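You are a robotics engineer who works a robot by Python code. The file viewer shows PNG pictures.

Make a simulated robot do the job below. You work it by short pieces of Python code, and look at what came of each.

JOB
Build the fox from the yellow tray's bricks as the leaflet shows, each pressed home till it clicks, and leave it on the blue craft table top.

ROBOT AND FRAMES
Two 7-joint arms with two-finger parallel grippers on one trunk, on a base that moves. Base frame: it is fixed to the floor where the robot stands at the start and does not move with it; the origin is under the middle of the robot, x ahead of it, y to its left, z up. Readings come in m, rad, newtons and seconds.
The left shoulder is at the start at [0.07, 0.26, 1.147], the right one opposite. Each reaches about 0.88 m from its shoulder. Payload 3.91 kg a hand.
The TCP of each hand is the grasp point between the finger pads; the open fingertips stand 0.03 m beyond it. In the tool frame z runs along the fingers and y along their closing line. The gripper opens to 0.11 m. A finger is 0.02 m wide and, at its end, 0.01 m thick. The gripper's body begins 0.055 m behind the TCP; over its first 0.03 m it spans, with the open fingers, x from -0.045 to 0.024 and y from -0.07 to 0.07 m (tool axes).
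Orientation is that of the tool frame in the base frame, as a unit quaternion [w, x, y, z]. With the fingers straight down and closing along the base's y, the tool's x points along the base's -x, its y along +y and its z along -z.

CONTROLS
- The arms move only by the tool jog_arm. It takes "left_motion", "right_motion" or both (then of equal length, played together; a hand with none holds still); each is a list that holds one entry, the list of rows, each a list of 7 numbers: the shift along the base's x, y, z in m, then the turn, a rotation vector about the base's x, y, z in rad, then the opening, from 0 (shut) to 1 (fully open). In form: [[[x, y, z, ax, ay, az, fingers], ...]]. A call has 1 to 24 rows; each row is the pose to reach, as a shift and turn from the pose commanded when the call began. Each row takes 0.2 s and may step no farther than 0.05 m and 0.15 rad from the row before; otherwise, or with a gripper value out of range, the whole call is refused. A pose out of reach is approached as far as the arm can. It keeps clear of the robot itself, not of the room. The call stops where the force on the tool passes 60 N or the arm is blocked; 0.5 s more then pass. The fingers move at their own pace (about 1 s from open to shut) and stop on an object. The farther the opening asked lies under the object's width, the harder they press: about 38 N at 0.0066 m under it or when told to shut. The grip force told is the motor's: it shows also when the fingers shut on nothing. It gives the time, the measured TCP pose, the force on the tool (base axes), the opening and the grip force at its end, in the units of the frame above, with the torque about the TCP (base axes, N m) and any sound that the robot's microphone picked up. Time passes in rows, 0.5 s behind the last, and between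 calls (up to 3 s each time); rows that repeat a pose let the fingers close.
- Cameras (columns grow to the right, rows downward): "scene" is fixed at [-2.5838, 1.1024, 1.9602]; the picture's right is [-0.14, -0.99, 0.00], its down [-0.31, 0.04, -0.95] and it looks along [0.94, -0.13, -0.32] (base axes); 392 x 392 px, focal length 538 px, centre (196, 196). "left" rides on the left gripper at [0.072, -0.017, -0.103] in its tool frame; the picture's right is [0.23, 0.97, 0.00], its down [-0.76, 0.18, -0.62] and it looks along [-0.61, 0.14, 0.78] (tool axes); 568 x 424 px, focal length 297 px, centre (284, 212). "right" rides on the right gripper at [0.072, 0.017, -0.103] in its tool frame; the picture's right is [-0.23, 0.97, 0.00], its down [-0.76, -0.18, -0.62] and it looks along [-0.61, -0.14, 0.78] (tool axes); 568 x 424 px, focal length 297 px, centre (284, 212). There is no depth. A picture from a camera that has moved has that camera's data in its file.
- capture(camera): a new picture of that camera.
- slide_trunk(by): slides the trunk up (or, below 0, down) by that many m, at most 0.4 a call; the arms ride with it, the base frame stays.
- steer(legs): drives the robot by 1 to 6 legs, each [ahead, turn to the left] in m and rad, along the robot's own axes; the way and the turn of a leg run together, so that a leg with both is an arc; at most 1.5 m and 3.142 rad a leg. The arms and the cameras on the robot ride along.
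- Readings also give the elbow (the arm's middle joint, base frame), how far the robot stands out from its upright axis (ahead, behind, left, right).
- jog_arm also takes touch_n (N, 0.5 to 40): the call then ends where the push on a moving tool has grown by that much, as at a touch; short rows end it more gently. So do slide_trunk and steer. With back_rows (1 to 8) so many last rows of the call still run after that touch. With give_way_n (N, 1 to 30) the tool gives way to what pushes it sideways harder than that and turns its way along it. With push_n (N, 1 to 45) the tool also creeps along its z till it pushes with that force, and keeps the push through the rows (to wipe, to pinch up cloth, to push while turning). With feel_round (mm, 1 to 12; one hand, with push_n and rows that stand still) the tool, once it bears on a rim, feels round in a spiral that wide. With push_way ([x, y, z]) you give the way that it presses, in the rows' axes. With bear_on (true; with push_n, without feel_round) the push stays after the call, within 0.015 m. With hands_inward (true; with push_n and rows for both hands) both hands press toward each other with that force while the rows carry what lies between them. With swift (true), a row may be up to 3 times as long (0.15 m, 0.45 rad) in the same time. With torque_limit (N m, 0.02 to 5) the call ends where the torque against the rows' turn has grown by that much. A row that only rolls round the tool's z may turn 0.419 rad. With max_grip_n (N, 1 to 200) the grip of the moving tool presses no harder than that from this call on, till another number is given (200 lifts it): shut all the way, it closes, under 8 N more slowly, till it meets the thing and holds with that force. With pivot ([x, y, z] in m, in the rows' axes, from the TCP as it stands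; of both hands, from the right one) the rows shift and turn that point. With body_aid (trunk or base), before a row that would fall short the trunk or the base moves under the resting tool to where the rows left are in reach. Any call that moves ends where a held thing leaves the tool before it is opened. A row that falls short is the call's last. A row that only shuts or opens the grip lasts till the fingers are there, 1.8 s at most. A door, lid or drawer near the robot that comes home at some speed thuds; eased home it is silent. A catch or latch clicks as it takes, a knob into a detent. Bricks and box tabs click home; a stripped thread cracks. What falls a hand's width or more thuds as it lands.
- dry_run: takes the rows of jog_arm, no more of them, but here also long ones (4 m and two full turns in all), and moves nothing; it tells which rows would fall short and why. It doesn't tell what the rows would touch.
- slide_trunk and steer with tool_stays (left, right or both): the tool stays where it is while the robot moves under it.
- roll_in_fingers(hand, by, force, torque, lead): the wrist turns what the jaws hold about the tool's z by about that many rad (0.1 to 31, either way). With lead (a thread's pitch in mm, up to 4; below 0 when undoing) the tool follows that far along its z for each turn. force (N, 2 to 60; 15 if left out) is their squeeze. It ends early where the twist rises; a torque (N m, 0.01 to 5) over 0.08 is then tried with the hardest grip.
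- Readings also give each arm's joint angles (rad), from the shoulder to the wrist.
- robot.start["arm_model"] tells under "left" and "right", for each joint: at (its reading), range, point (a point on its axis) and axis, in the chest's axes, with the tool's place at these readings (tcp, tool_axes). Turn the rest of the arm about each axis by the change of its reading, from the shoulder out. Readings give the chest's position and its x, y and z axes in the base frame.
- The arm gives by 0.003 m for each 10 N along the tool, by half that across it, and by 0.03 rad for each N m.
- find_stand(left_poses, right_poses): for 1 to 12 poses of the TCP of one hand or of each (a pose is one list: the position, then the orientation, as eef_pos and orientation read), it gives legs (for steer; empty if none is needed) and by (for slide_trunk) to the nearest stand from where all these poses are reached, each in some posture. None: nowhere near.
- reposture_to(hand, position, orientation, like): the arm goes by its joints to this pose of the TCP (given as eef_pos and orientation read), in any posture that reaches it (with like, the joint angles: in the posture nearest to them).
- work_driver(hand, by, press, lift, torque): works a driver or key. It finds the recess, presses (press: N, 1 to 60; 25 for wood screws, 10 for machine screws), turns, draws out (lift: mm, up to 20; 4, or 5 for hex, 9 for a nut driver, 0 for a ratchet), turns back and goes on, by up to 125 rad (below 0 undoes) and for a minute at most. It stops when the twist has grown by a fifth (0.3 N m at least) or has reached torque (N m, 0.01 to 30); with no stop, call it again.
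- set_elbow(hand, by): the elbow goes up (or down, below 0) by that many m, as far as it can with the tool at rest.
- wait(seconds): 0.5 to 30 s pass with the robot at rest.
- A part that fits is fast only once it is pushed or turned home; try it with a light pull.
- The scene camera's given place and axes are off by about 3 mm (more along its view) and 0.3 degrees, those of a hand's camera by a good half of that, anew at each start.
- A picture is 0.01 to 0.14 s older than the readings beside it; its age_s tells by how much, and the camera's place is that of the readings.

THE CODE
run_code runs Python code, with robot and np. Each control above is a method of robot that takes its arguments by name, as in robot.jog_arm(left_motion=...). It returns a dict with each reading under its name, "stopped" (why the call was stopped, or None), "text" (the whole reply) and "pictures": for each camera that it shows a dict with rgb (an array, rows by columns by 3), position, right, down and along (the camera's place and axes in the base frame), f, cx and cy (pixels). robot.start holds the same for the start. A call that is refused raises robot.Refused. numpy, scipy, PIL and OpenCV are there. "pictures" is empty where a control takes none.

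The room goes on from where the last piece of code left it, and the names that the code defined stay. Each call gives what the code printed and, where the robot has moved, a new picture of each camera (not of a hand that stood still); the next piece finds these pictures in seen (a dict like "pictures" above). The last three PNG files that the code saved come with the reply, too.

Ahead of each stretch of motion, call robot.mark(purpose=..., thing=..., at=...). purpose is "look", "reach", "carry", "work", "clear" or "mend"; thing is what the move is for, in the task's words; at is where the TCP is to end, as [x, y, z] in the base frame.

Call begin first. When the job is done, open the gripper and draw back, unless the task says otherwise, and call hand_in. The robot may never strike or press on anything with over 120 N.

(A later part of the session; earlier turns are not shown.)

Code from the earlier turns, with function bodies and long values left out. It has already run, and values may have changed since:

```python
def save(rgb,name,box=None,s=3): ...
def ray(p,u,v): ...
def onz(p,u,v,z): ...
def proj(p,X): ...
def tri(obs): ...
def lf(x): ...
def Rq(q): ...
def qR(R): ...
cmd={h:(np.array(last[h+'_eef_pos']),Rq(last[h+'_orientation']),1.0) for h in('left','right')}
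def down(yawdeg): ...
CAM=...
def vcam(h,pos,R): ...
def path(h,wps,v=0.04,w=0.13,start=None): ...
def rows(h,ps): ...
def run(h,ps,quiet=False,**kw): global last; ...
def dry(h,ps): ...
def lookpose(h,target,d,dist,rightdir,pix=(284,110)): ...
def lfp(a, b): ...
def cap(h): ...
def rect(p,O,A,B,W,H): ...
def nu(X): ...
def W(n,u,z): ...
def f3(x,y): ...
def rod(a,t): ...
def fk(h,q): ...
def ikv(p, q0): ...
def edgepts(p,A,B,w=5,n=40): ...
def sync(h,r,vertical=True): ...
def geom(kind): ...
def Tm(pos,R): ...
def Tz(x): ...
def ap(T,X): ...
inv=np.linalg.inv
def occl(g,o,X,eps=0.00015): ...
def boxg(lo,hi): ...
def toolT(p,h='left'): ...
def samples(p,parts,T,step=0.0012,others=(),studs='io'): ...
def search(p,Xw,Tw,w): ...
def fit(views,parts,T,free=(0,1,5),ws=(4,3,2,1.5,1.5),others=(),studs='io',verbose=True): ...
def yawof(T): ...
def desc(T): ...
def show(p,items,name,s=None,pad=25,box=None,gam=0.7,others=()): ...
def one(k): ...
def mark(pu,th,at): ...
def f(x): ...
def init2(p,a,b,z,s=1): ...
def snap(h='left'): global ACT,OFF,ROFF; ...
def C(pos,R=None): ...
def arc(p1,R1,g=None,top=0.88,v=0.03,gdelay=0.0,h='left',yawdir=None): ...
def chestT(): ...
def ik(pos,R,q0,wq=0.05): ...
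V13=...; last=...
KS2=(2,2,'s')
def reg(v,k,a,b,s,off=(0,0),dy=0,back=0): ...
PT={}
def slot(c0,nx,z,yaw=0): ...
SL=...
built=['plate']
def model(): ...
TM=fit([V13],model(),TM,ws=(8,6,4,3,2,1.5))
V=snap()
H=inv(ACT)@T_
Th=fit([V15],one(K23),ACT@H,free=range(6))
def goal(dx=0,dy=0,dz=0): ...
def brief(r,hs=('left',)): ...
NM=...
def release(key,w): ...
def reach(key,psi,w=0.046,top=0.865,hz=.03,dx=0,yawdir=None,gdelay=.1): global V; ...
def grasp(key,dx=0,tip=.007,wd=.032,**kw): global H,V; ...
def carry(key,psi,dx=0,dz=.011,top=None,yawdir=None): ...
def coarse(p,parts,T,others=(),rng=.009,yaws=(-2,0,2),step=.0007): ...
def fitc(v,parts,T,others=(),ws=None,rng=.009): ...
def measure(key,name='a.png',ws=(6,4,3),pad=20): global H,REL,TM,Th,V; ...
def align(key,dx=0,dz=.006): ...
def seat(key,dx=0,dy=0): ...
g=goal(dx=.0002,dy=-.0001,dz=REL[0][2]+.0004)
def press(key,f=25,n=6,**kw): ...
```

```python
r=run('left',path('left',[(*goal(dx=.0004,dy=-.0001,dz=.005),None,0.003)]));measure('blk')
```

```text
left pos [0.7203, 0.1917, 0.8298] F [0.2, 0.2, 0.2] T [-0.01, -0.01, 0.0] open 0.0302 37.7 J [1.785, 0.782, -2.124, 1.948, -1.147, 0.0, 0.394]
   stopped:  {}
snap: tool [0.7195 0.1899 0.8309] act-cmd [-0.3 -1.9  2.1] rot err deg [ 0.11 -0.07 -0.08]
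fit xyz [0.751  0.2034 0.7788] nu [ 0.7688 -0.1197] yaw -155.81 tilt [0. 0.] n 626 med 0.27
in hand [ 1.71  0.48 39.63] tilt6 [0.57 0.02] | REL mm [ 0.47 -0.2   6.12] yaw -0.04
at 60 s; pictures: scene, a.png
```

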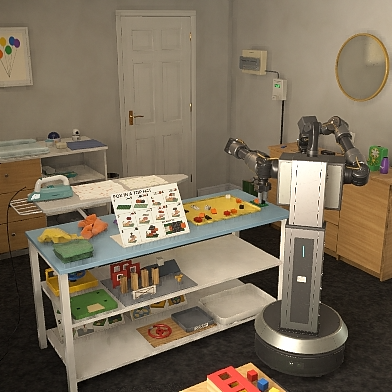

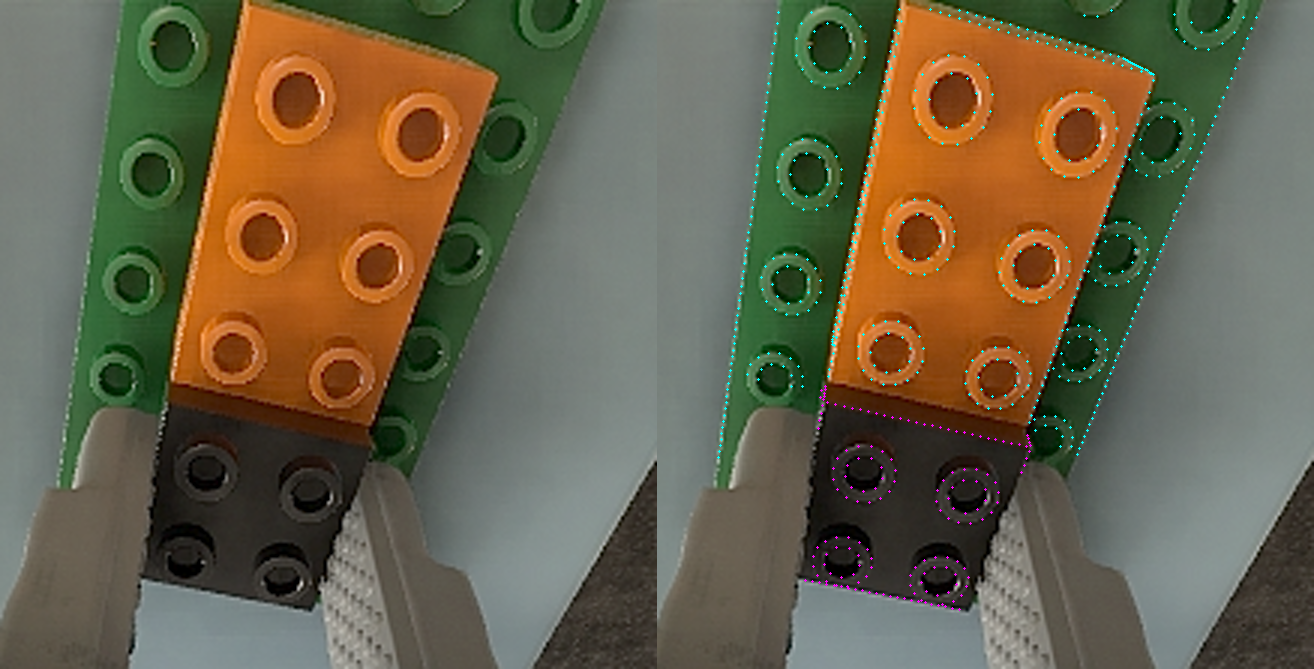

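```python
r=run('left',path('left',[(*goal(dx=.0003,dy=0,dz=.0033),None,0.001)]));measure('blk')
```

```text
left pos [0.7195, 0.1927, 0.8272] F [-0.6, 0.6, 0.6] T [0.0, 0.01, 0.03] open 0.0302 38.3 J [1.78, 0.782, -2.124, 1.948, -1.143, -0.007, 0.394]
   stopped:  {}
snap: tool [0.7194 0.1902 0.8283] act-cmd [-0.6 -1.6  2.3] rot err deg [ 0.02  0.05 -0.03]
fit xyz [0.7516 0.2035 0.7787] nu [ 0.7693 -0.1198] yaw -155.71 tilt [0. 0.] n 658 med 0.25
in hand [ 1.84  0.43 39.44] tilt6 [0.52 0.19] | REL mm [ 0.96 -0.67  3.74] yaw -0.17
at 61 s; pictures: scene, a.png
```

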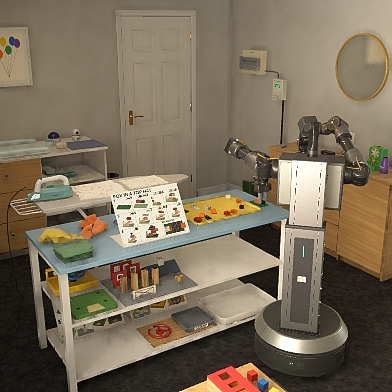

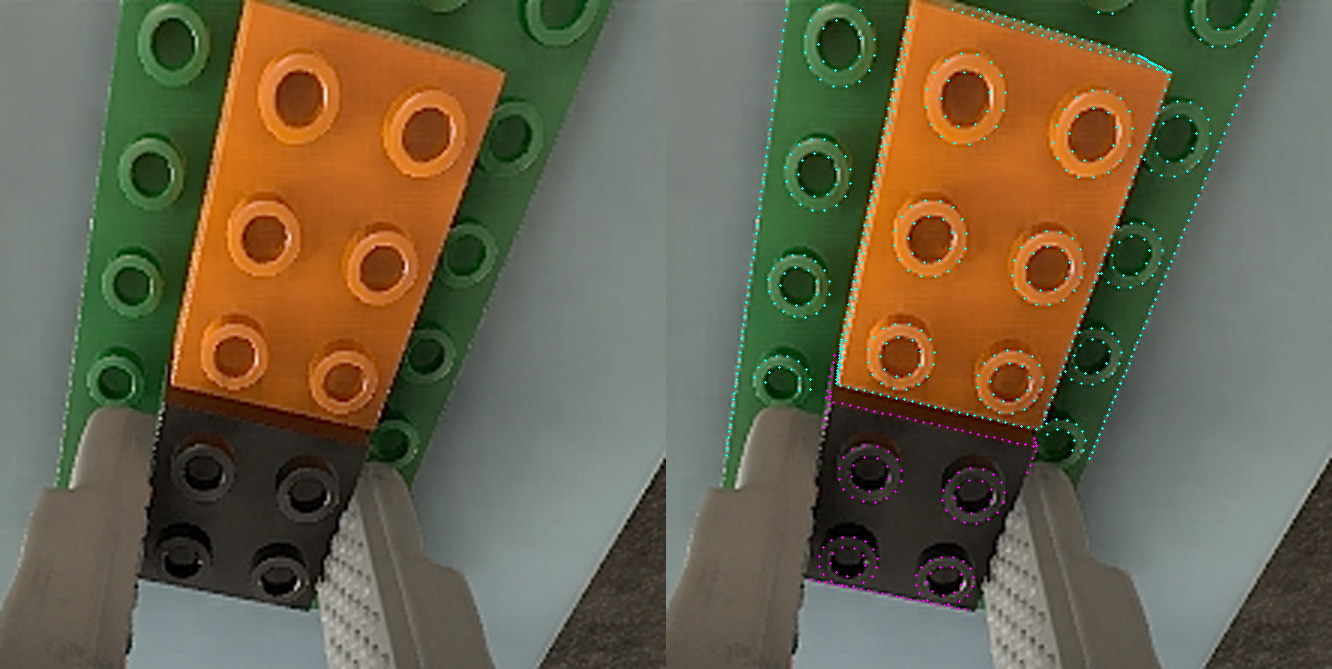

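```python
r=run('left',path('left',[(*goal(dx=.0003,dy=0,dz=.004),None,0.0005)]));measure('blk')
```

```text
left pos [0.7199, 0.1915, 0.8261] F [-0.7, 0.7, -0.3] T [0.03, 0.01, -0.01] open 0.0302 38.1 J [1.778, 0.778, -2.124, 1.943, -1.143, -0.003, 0.393]
   stopped:  {}
snap: tool [0.719  0.188  0.8258] act-cmd [-1.9 -3.4 -0.5] rot err deg [ 0.09 -0.03 -0.22]
fit xyz [0.7503 0.2022 0.7766] nu [ 0.7677 -0.1205] yaw -155.65 tilt [0. 0.] n 626 med 0.26
in hand [ 1.78  0.44 39.51] tilt6 [ 0.55 -0.08] | REL mm [0.54 0.4  3.32] yaw -0.14
at 62 s; pictures: scene, a.png
```

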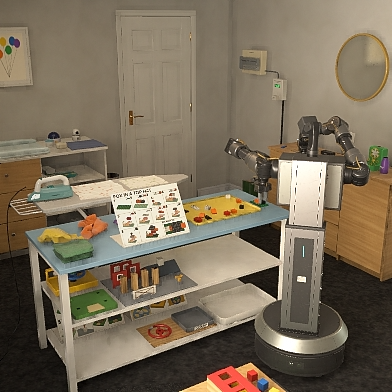

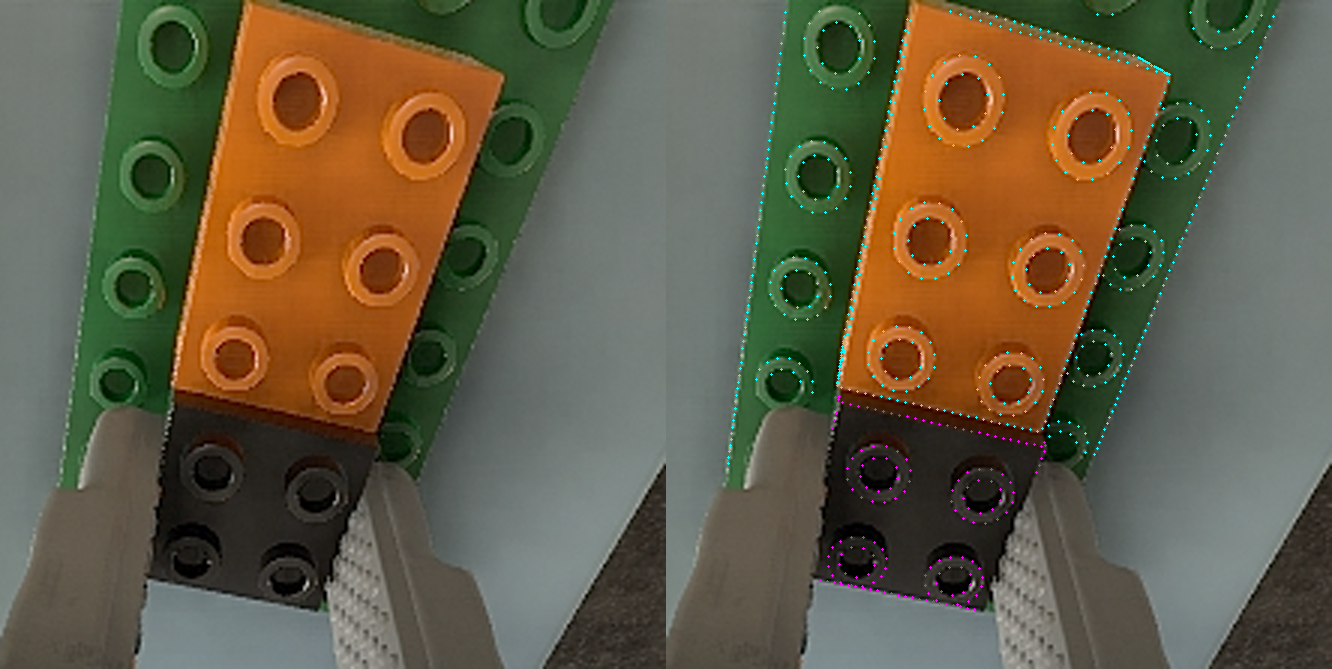

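```python
r=press('blk')
```

```text
left pos [0.7199, 0.1911, 0.823] F [-0.9, 1.8, 23.7] T [0.15, 0.11, 0.0] open 0.0302 38.3 J [1.765, 0.777, -2.122, 1.929, -1.138, -0.012, 0.384]
   stopped:  {'left_mean force': [-0.32, 2.08, 16.72], 'heard': 'click'}
snap: tool [0.721  0.1887 0.8239] act-cmd [ 0.  -2.7 11.4] rot err deg [ 0.18 -0.22 -0.21]
fit xyz [0.7524 0.2024 0.7786] nu [ 0.7697 -0.1211] yaw -155.72 tilt [0. 0.] n 649 med 0.27
in hand [ 2.44  0.2  38.53] tilt6 [-0.05 -0.26] | REL mm [-0.29 -0.24  0.43] yaw -0.06
at 63 s; pictures: scene, left, a.png
```

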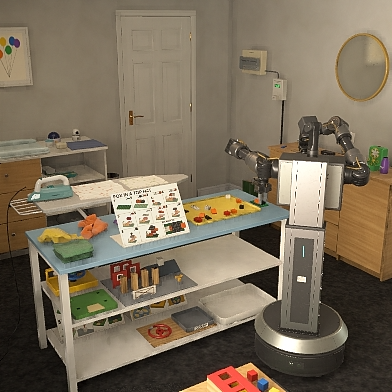

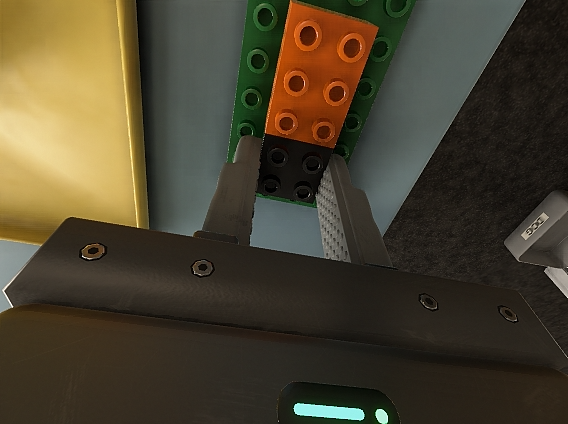

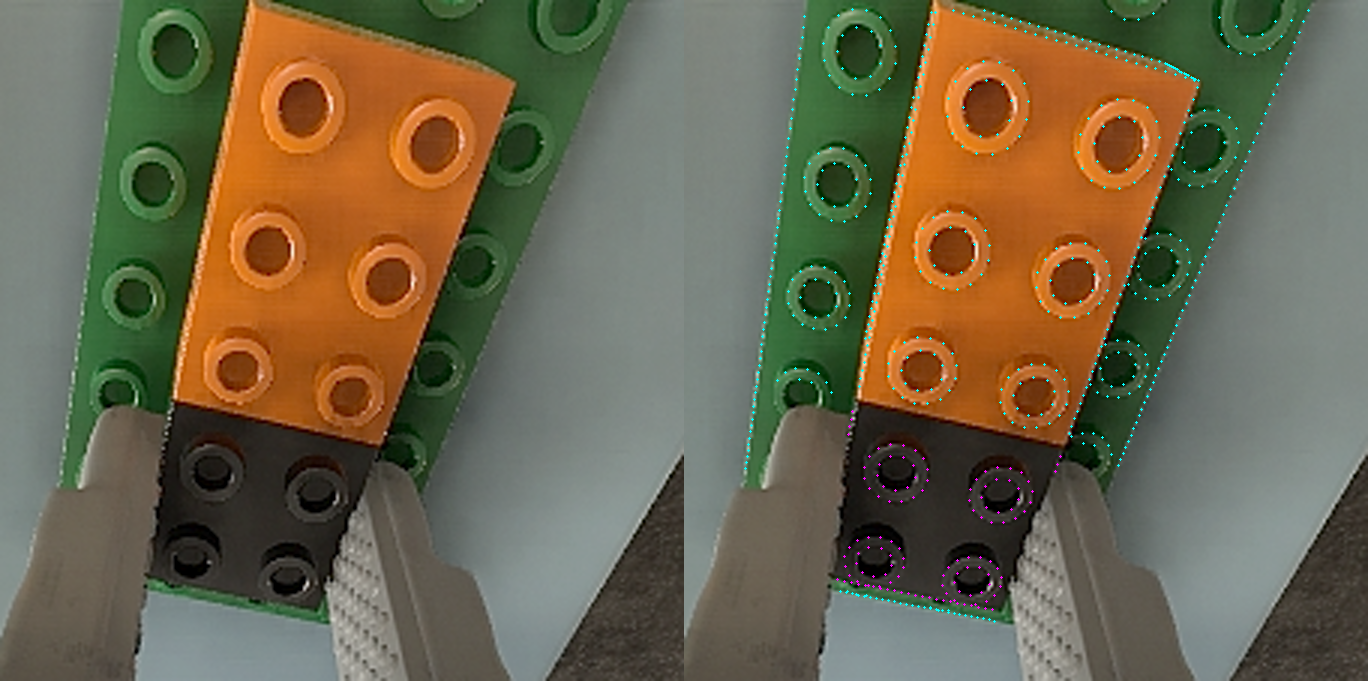

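```python
def release(key,w):
    mark('clear',NM[key],ACT[:3,3]);up=last['left_ft_force'][2]*.00044-.0005
    r=run('left',path('left',[(cmd['left'][0]+[0,0,up],None,None,.006),(None,None,w/.11)]),quiet=True)
    if key not in built: built.append(key)
release('blk',.046);reach('o22b',-86.4)
```

```text
left pos [0.7886, 0.3402, 0.8418] F [-0.3, 0.6, -1.1] T [0.02, 0.0, -0.01] open 0.0466 0.1 J [1.81, 1.08, -2.096, 1.684, -1.248, 0.08, 1.068]
   stopped:  {}
snap: tool [0.7913 0.3379 0.8419] act-cmd [ 0.5 -2.  -1.1] rot err deg [-0.2   0.2  -0.03]
elbow [0.7859 0.2004 1.1809]
fit xyz [0.7911 0.336  0.7795] nu [ 0.8594 -0.0148] yaw 93.87 tilt [0. 0.] n 304 med 0.25
in tool [-1.7 -0.1 62.4]
at 66 s; pictures: scene, left, a.png
```

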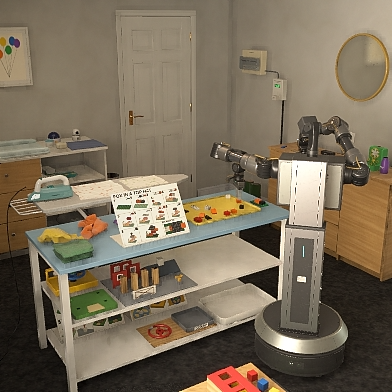

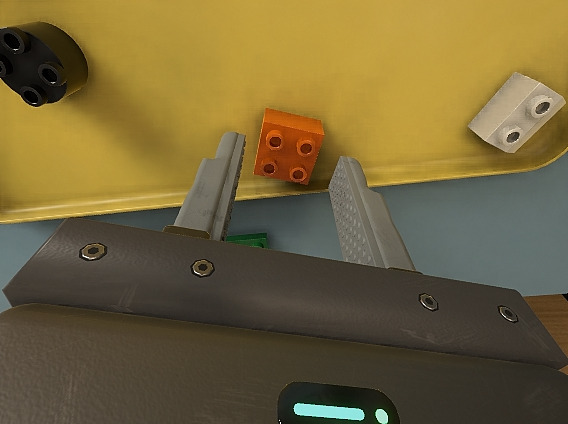

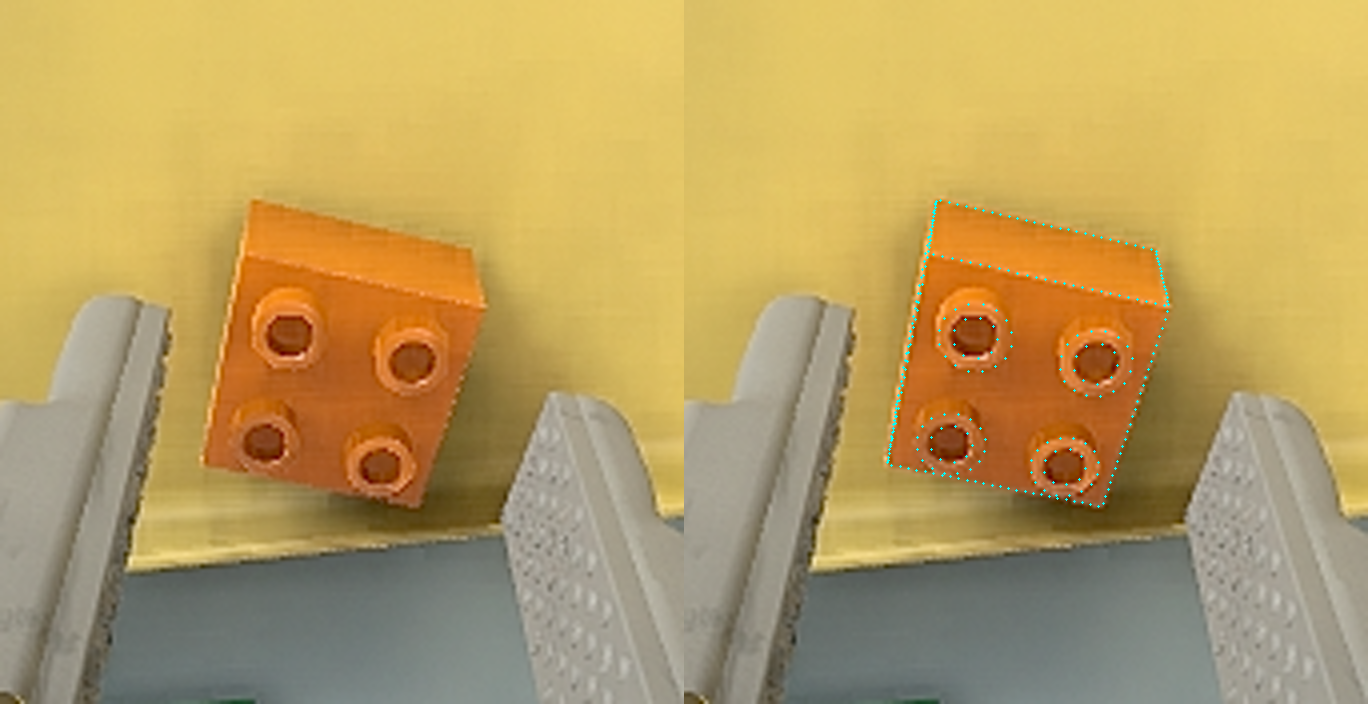

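```python
PT['wsl']=(KS2,fitc(V,one(KS2),PT['wsl'][1]));show(V,[(one(KS2),PT['wsl'][1])],'b.png')
grasp('o22b');carry('o22b',yawof(TM),dx=-.007)
```

```text
fit xyz [0.9041 0.3881 0.7812] nu [ 0.9838 -0.0131] yaw -8.04 tilt [0. 0.] n 228 med 0.24
snap: tool [0.7915 0.338  0.82  ] act-cmd [ 0.9  0.1 -0.1] rot err deg [ 0.06 -0.23 -0.29]
fit xyz [0.7901 0.3379 0.781 ] nu [ 0.8592 -0.0126] yaw 93.86 tilt [0. 0.] n 304 med 0.27
before closing [-0.2 -1.7 38.9]
left pos [0.7893, 0.3388, 0.8195] F [0.2, 0.3, -0.2] T [0.01, 0.01, -0.01] open 0.0304 38.0 J [1.765, 1.065, -2.126, 1.672, -1.178, 0.047, 1.073]
   stopped:  {'left_mean force': [0.03, -0.05, -0.04]}
snap: tool [0.7908 0.3384 0.8199] act-cmd [ 0.2  0.5 -0.2] rot err deg [ 0.11 -0.15 -0.34]
fit xyz [0.7916 0.338  0.7808] nu [ 0.8606 -0.0132] yaw 93.38 tilt [ 0.08 -0.05] n 218 med 0.22
in hand [-0.7  0.5 39. ]
left pos [0.8027, 0.226, 0.8319] F [-1.0, -0.7, -0.1] T [-0.04, 0.01, 0.0] open 0.0304 38.0 J [1.805, 0.789, -2.185, 1.632, -1.114, 0.134, 0.091]
   stopped:  {}
snap: tool [0.8015 0.2238 0.8322] act-cmd [-1.3 -1.5 -2.4] rot err deg [-0.17 -0.27 -0.19]
fit xyz [0.7502 0.2019 0.7764] nu [ 0.7675 -0.1207] yaw -155.76 tilt [0. 0.] n 260 med 0.18
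in hand [-0.09  0.2  37.97] tilt6 [0.27 0.24] | REL mm [-7.8   1.44 11.43] yaw 0.04
at 71 s; pictures: scene, left, b.png, a.png
```

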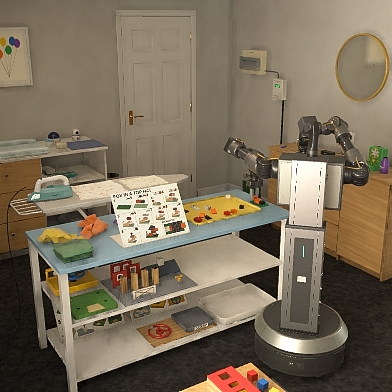

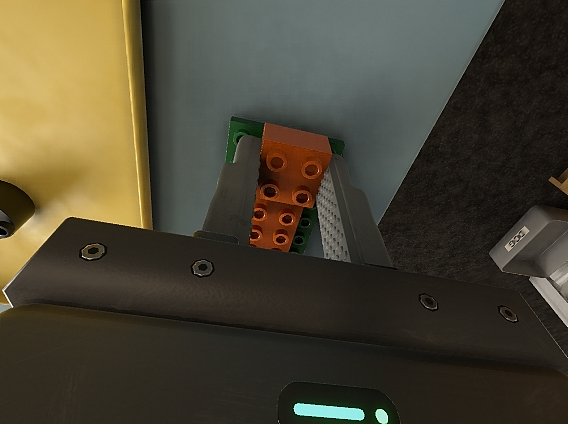

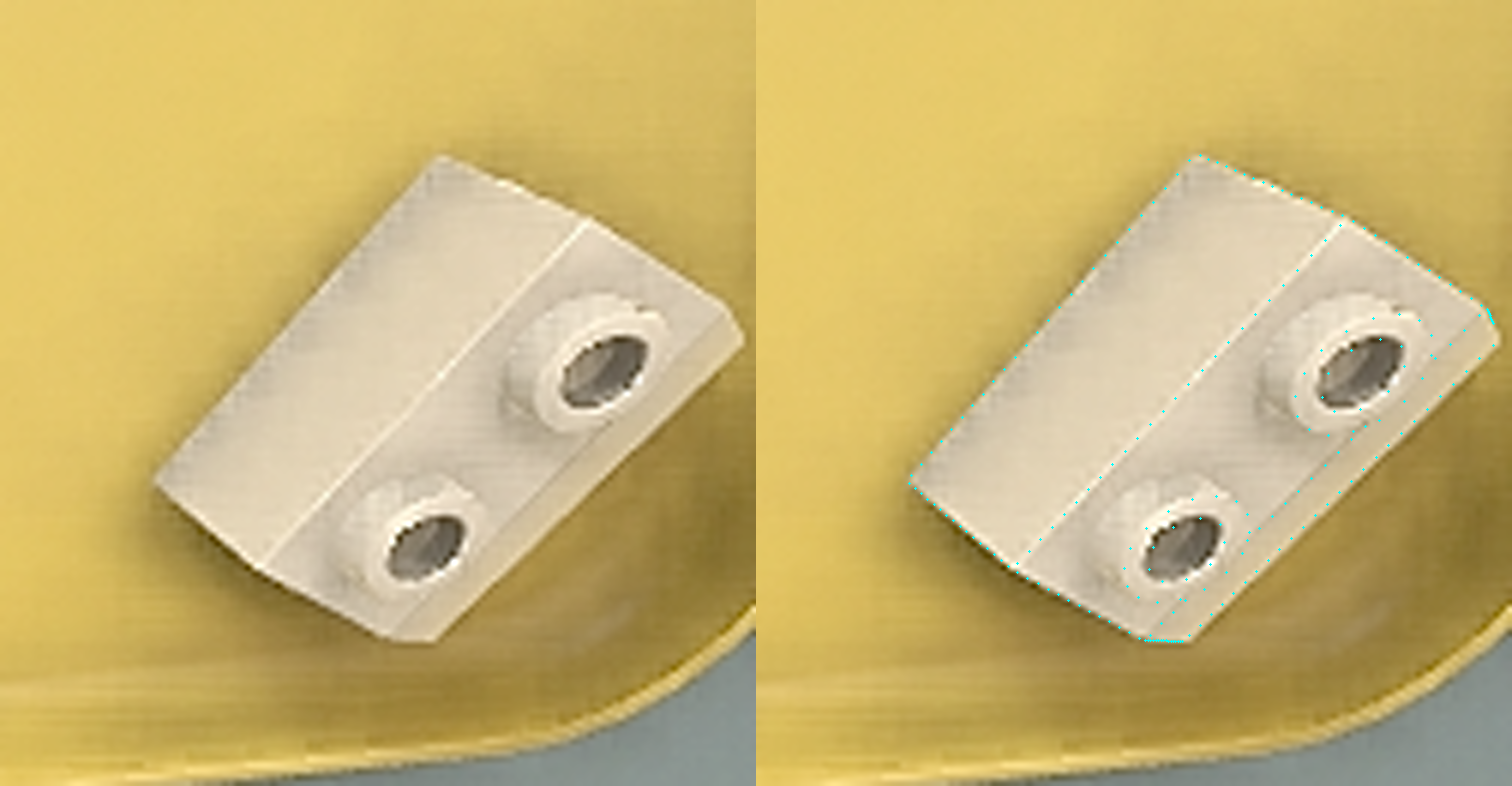

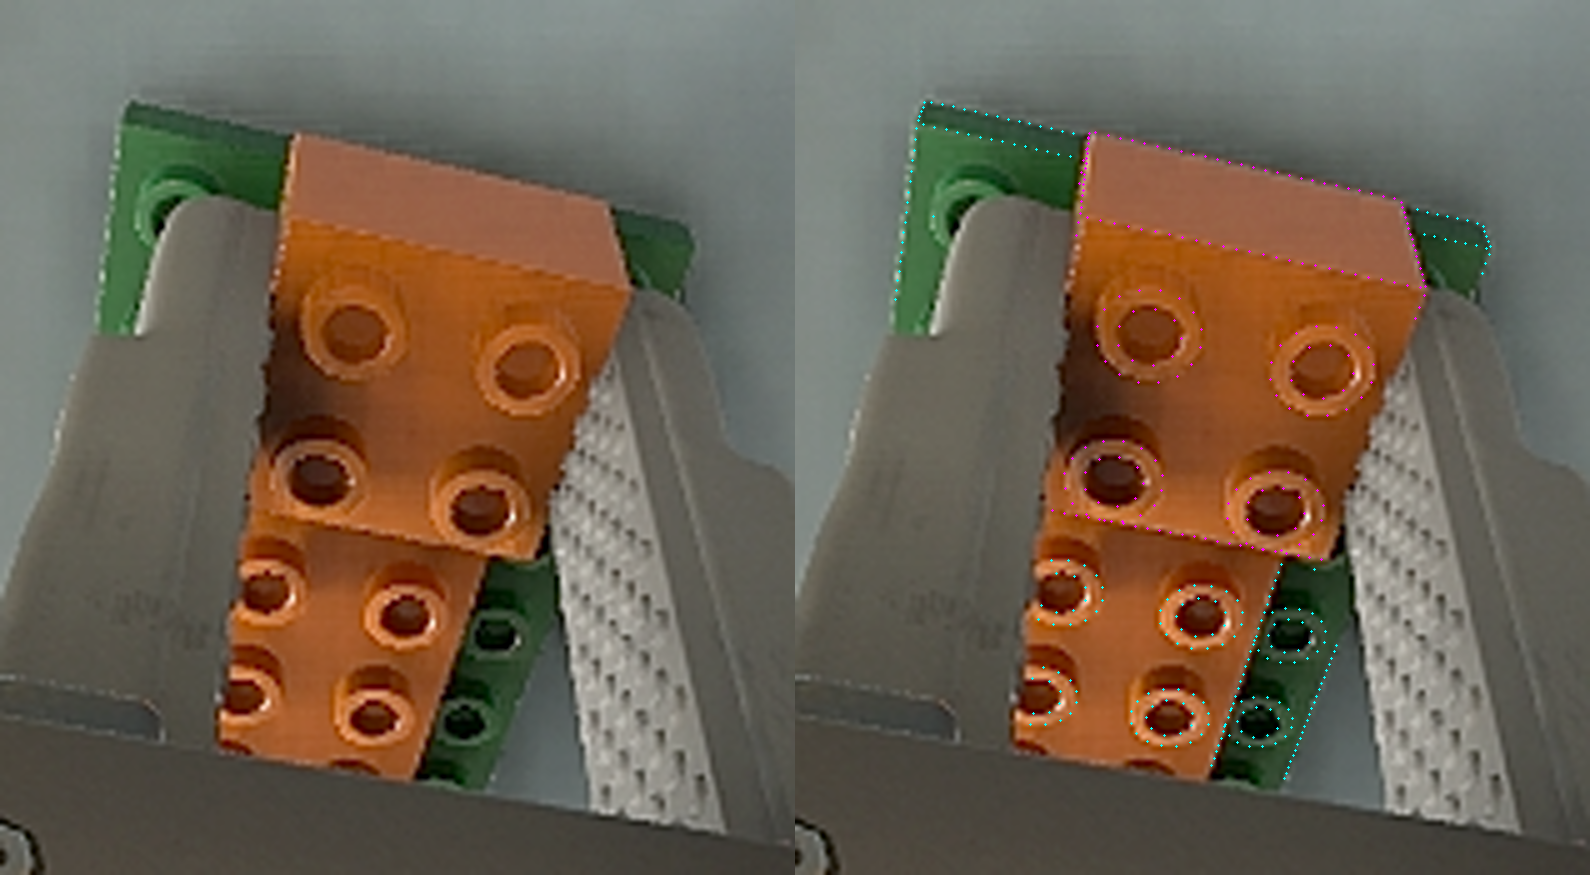

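```python
def fitheld(k,ot):
    Hs=[]
    for dz in(-.0004,.0004):
        H2=H.copy();ray_=H[:3,3]-[0,0,.015]-CAM['left']['p'];H2[:3,3]+=ray_/ray_[2]*dz
        Hs.append(inv(ACT)@fit([V],one(k),ACT@H2,ws=(2,1.5,1.5,1.5),verbose=False,others=ot))
    Hf=inv(ACT)@fit([V],one(k),ACT@H,free=(0,1,2,5),ws=(3,2,2,1.5,1.5,1.5),verbose=False,others=ot)
    return Hf,Hs
def measure(key,name='a.png',pad=20,refit=True):
    global V,Th,TM,H,REL
    V=snap();k=SL[key][0];Th=ACT@H
    TM[2,3]=0.7779;TM=fitc(V,model(),TM,[(k,Th)],rng=.007);ot=[(kk,TM@Tl) for kk,Tl in model()]
    Hf=inv(ACT)@fit([V],one(k),Th,free=(0,1,2,5),ws=(3,2,2,1.5,1.5,1.5),verbose=False,others=ot)
    if refit: Th=fit([V],one(k),Th,ws=(3,2,1.5,1.5),verbose=False,others=ot);H=inv(ACT)@Th
    S_=TM@SL[key][1];d=TM[:3,:3].T@(Th[:3,3]-S_[:3,3]);dy=(yawof(Th)-yawof(S_)+45)%90-45
    REL=(d,dy);print('in hand',(H[:3,3]*1e3).round(2),'free',(Hf[:3,3]*1e3).round(2),'| REL mm',(d*1e3).round(2),'yaw %.2f'%dy)
    show(V,[(model(),TM),(one(k),Th)],name,pad=pad)
H[:3,3]=[-.00042,.00036,.0385];measure('o22b')
def step(key,dx,dz,gain=1,dy=0,v=.003):
    global REL
    d,y=REL;REL=(d,y*gain if abs(y)>.25 else 0)
    g=goal(dx=d[0]+(dx-d[0])*gain,dy=d[1]+(dy-d[1])*gain,dz=dz);ps=path('left',[(*g,None,v)])
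    r=run('left',ps);measure(key)
step('o22b',-.0015,.0062,dy=-.0003);step('o22b',0,.0047,.8)
```

```text
snap: tool [0.8015 0.2238 0.8322] act-cmd [-1.3 -1.5 -2.4] rot err deg [-0.17 -0.27 -0.19]
fit xyz [0.7502 0.2019 0.7764] nu [ 0.7675 -0.1207] yaw -155.76 tilt [0. 0.] n 257 med 0.19
in hand [-0.37  0.29 38.5 ] free [-0.09  0.2  37.96] | REL mm [-7.53  1.54 10.9 ] yaw 0.03
left pos [0.7954, 0.2253, 0.8293] F [-0.3, 0.1, -0.2] T [0.0, 0.0, -0.01] open 0.0304 38.1 J [1.799, 0.792, -2.182, 1.655, -1.112, 0.119, 0.11]
   stopped:  {}
snap: tool [0.7962 0.2217 0.8301] act-cmd [-0.3 -2.8  0.2] rot err deg [-0.03 -0.24 -0.14]
fit xyz [0.7511 0.2017 0.7773] nu [ 0.7682 -0.1212] yaw -155.74 tilt [0. 0.] n 342 med 0.18
in hand [-0.35  0.29 38.5 ] free [ 0.01  0.19 37.84] | REL mm [-1.14  0.65  7.88] yaw 0.06
left pos [0.7947, 0.2259, 0.8249] F [0.1, 1.0, -0.5] T [0.01, -0.01, 0.0] open 0.0304 37.9 J [1.791, 0.794, -2.182, 1.66, -1.107, 0.11, 0.113]
   stopped:  {}
snap: tool [0.7932 0.2228 0.8254] act-cmd [-2.3 -1.8 -1.3] rot err deg [-0.01 -0.21 -0.16]
fit xyz [0.75   0.2022 0.7766] nu [ 0.7675 -0.1203] yaw -155.76 tilt [0. 0.] n 328 med 0.17
in hand [-0.34  0.3  38.5 ] free [ 0.01  0.19 37.84] | REL mm [ 0.42 -0.64  3.91] yaw 0.06
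at 73 s; pictures: scene, left, a.png
```

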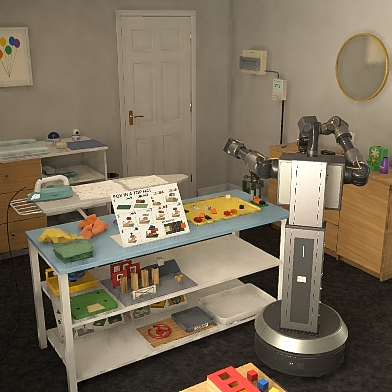

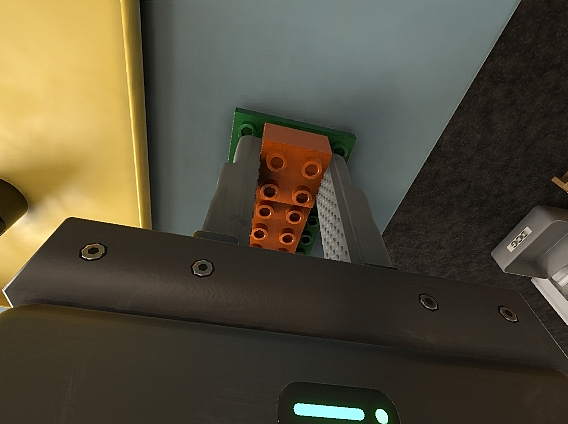

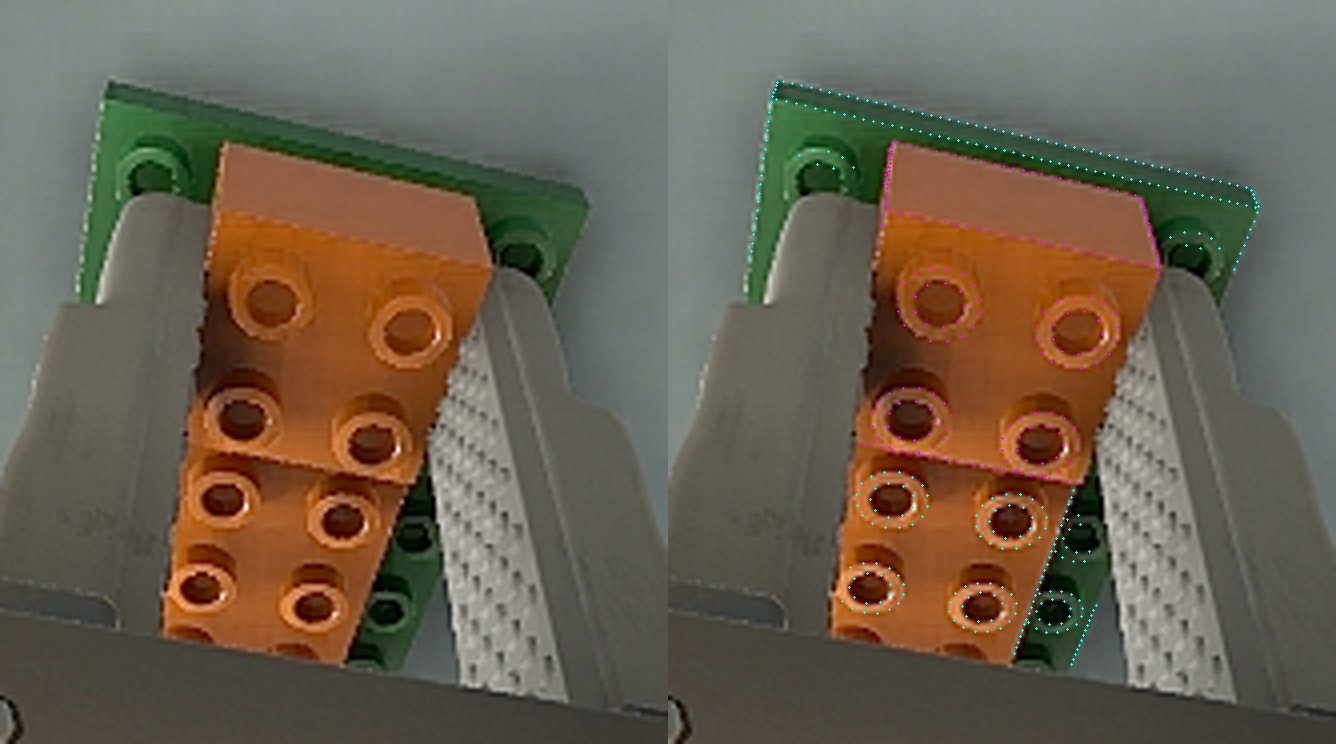

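```python
step('o22b',.0002,.0036,.85,v=.0005)
```

```text
left pos [0.7948, 0.2259, 0.8249] F [0.6, -0.3, -0.2] T [-0.04, 0.03, -0.05] open 0.0304 37.5 J [1.791, 0.794, -2.182, 1.66, -1.107, 0.11, 0.113]
   stopped:  {}
snap: tool [0.7933 0.2228 0.8254] act-cmd [-2.6 -1.4 -1. ] rot err deg [-0.02 -0.21 -0.15]
fit xyz [0.7501 0.2022 0.7766] nu [ 0.7675 -0.1204] yaw -155.76 tilt [0. 0.] n 327 med 0.18
in hand [-0.34  0.3  38.5 ] free [ 0.01  0.19 37.84] | REL mm [ 0.35 -0.65  3.94] yaw 0.06
at 73 s; pictures: scene, a.png
```

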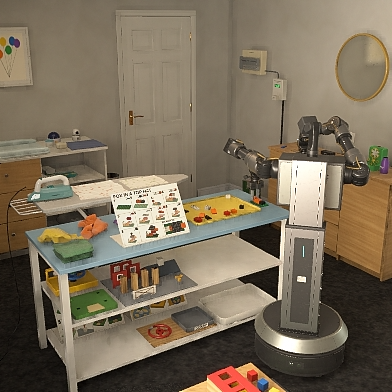

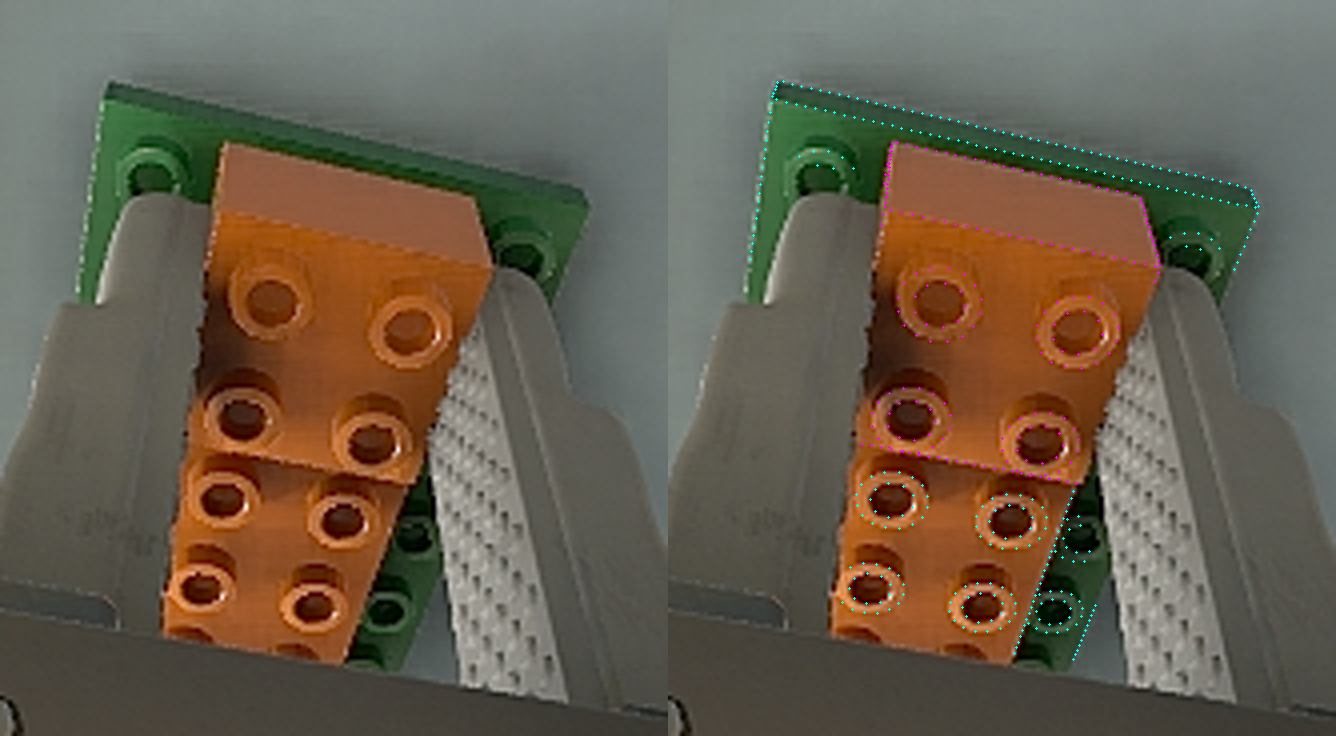

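```python
step('o22b',.0003,.0039,.85,v=.0005)
```

```text
left pos [0.7951, 0.2231, 0.8253] F [0.1, 0.2, -0.1] T [0.01, -0.02, -0.02] open 0.0304 38.0 J [1.789, 0.791, -2.18, 1.653, -1.107, 0.113, 0.112]
   stopped:  {}
snap: tool [0.7946 0.2216 0.8258] act-cmd [-1.6 -2.1 -0.5] rot err deg [-0.1  -0.26 -0.18]
fit xyz [0.7509 0.2014 0.7772] nu [ 0.7678 -0.1214] yaw -155.84 tilt [0. 0.] n 327 med 0.18
in hand [-0.36  0.3  38.5 ] free [-0.01  0.19 37.86] | REL mm [ 0.02 -0.16  3.78] yaw 0.13
at 74 s; pictures: scene, a.png
```

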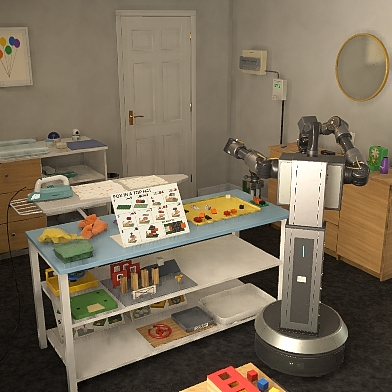

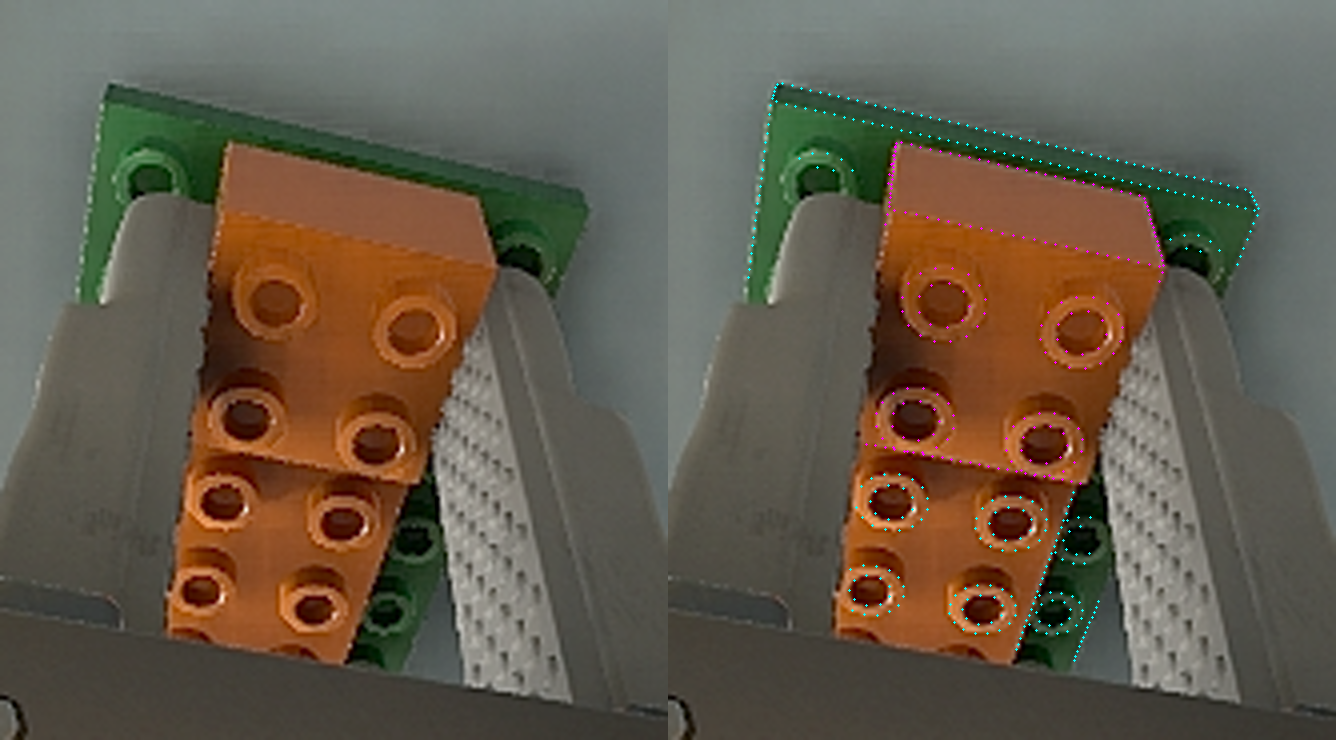

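```python
r=press('o22b')
```

```text
left pos [0.7945, 0.2231, 0.8214] F [-0.9, 3.9, 24.2] T [-0.01, 0.12, -0.08] open 0.0304 38.4 J [1.773, 0.787, -2.178, 1.634, -1.1, 0.113, 0.099]
   stopped:  {'left_mean force': [-0.37, 2.74, 16.07], 'heard': 'click'}
snap: tool [0.7952 0.2223 0.8229] act-cmd [-0.9 -1.4 12.1] rot err deg [-0.19 -0.27 -0.18]
fit xyz [0.7514 0.2021 0.7782] nu [ 0.7687 -0.1211] yaw -156.00 tilt [0. 0.] n 281 med 0.17
in hand [-0.33  0.29 38.5 ] free [ 0.18  0.15 37.65] | REL mm [-0.01 -0.2  -0.21] yaw 0.35
at 75 s; pictures: scene, left, a.png
```

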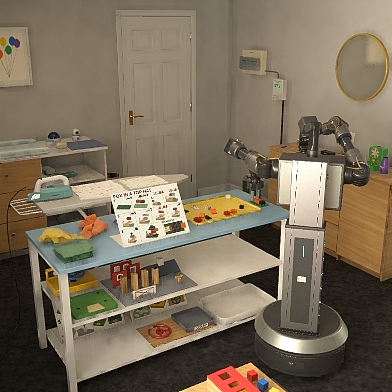

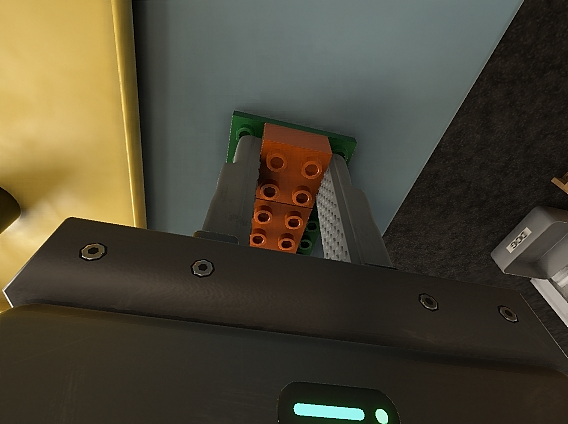

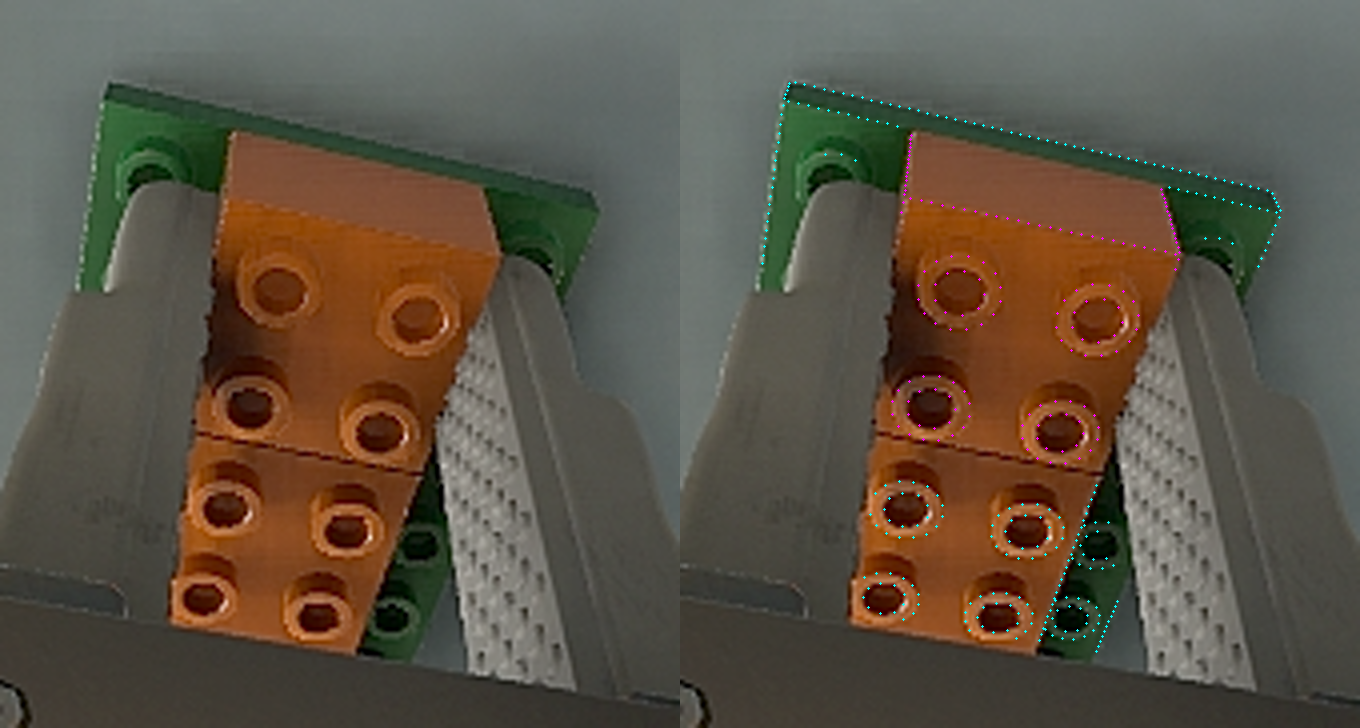

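```python
print([nu(onz(V13,a/3,b/3,.7937)) for a,b in[(1704,418),(1470,625),(1180,555),(1350,640)]])
release('o22b',.046);reach('wsl',-8,w=.040,dx=-.003,yawdir=1)
```

```text
[array([1.0133, 0.0635, 0.7937]), array([ 1.0165, -0.0174,  0.7937]), array([ 0.9126, -0.0396,  0.7937]), array([ 0.986 , -0.0403,  0.7937])]
left pos [0.9, 0.3896, 0.8411] F [-0.3, -0.1, -0.5] T [-0.03, -0.03, 0.02] open 0.0403 0.1 J [1.672, 0.894, -2.028, 0.96, -1.29, 0.267, 1.939]
   stopped:  {}
snap: tool [0.8989 0.3908 0.8413] act-cmd [-2.2  2.2 -1.7] rot err deg [-0.09 -0.05 -0.08]
elbow [0.7897 0.1287 1.1587]
fit xyz [0.8991 0.3917 0.7812] nu [ 0.9807 -0.0078] yaw -7.97 tilt [0. 0.] n 275 med 0.24
in tool [ 0.   1.  60.1]
at 80 s; pictures: scene, right, left, a.png
```

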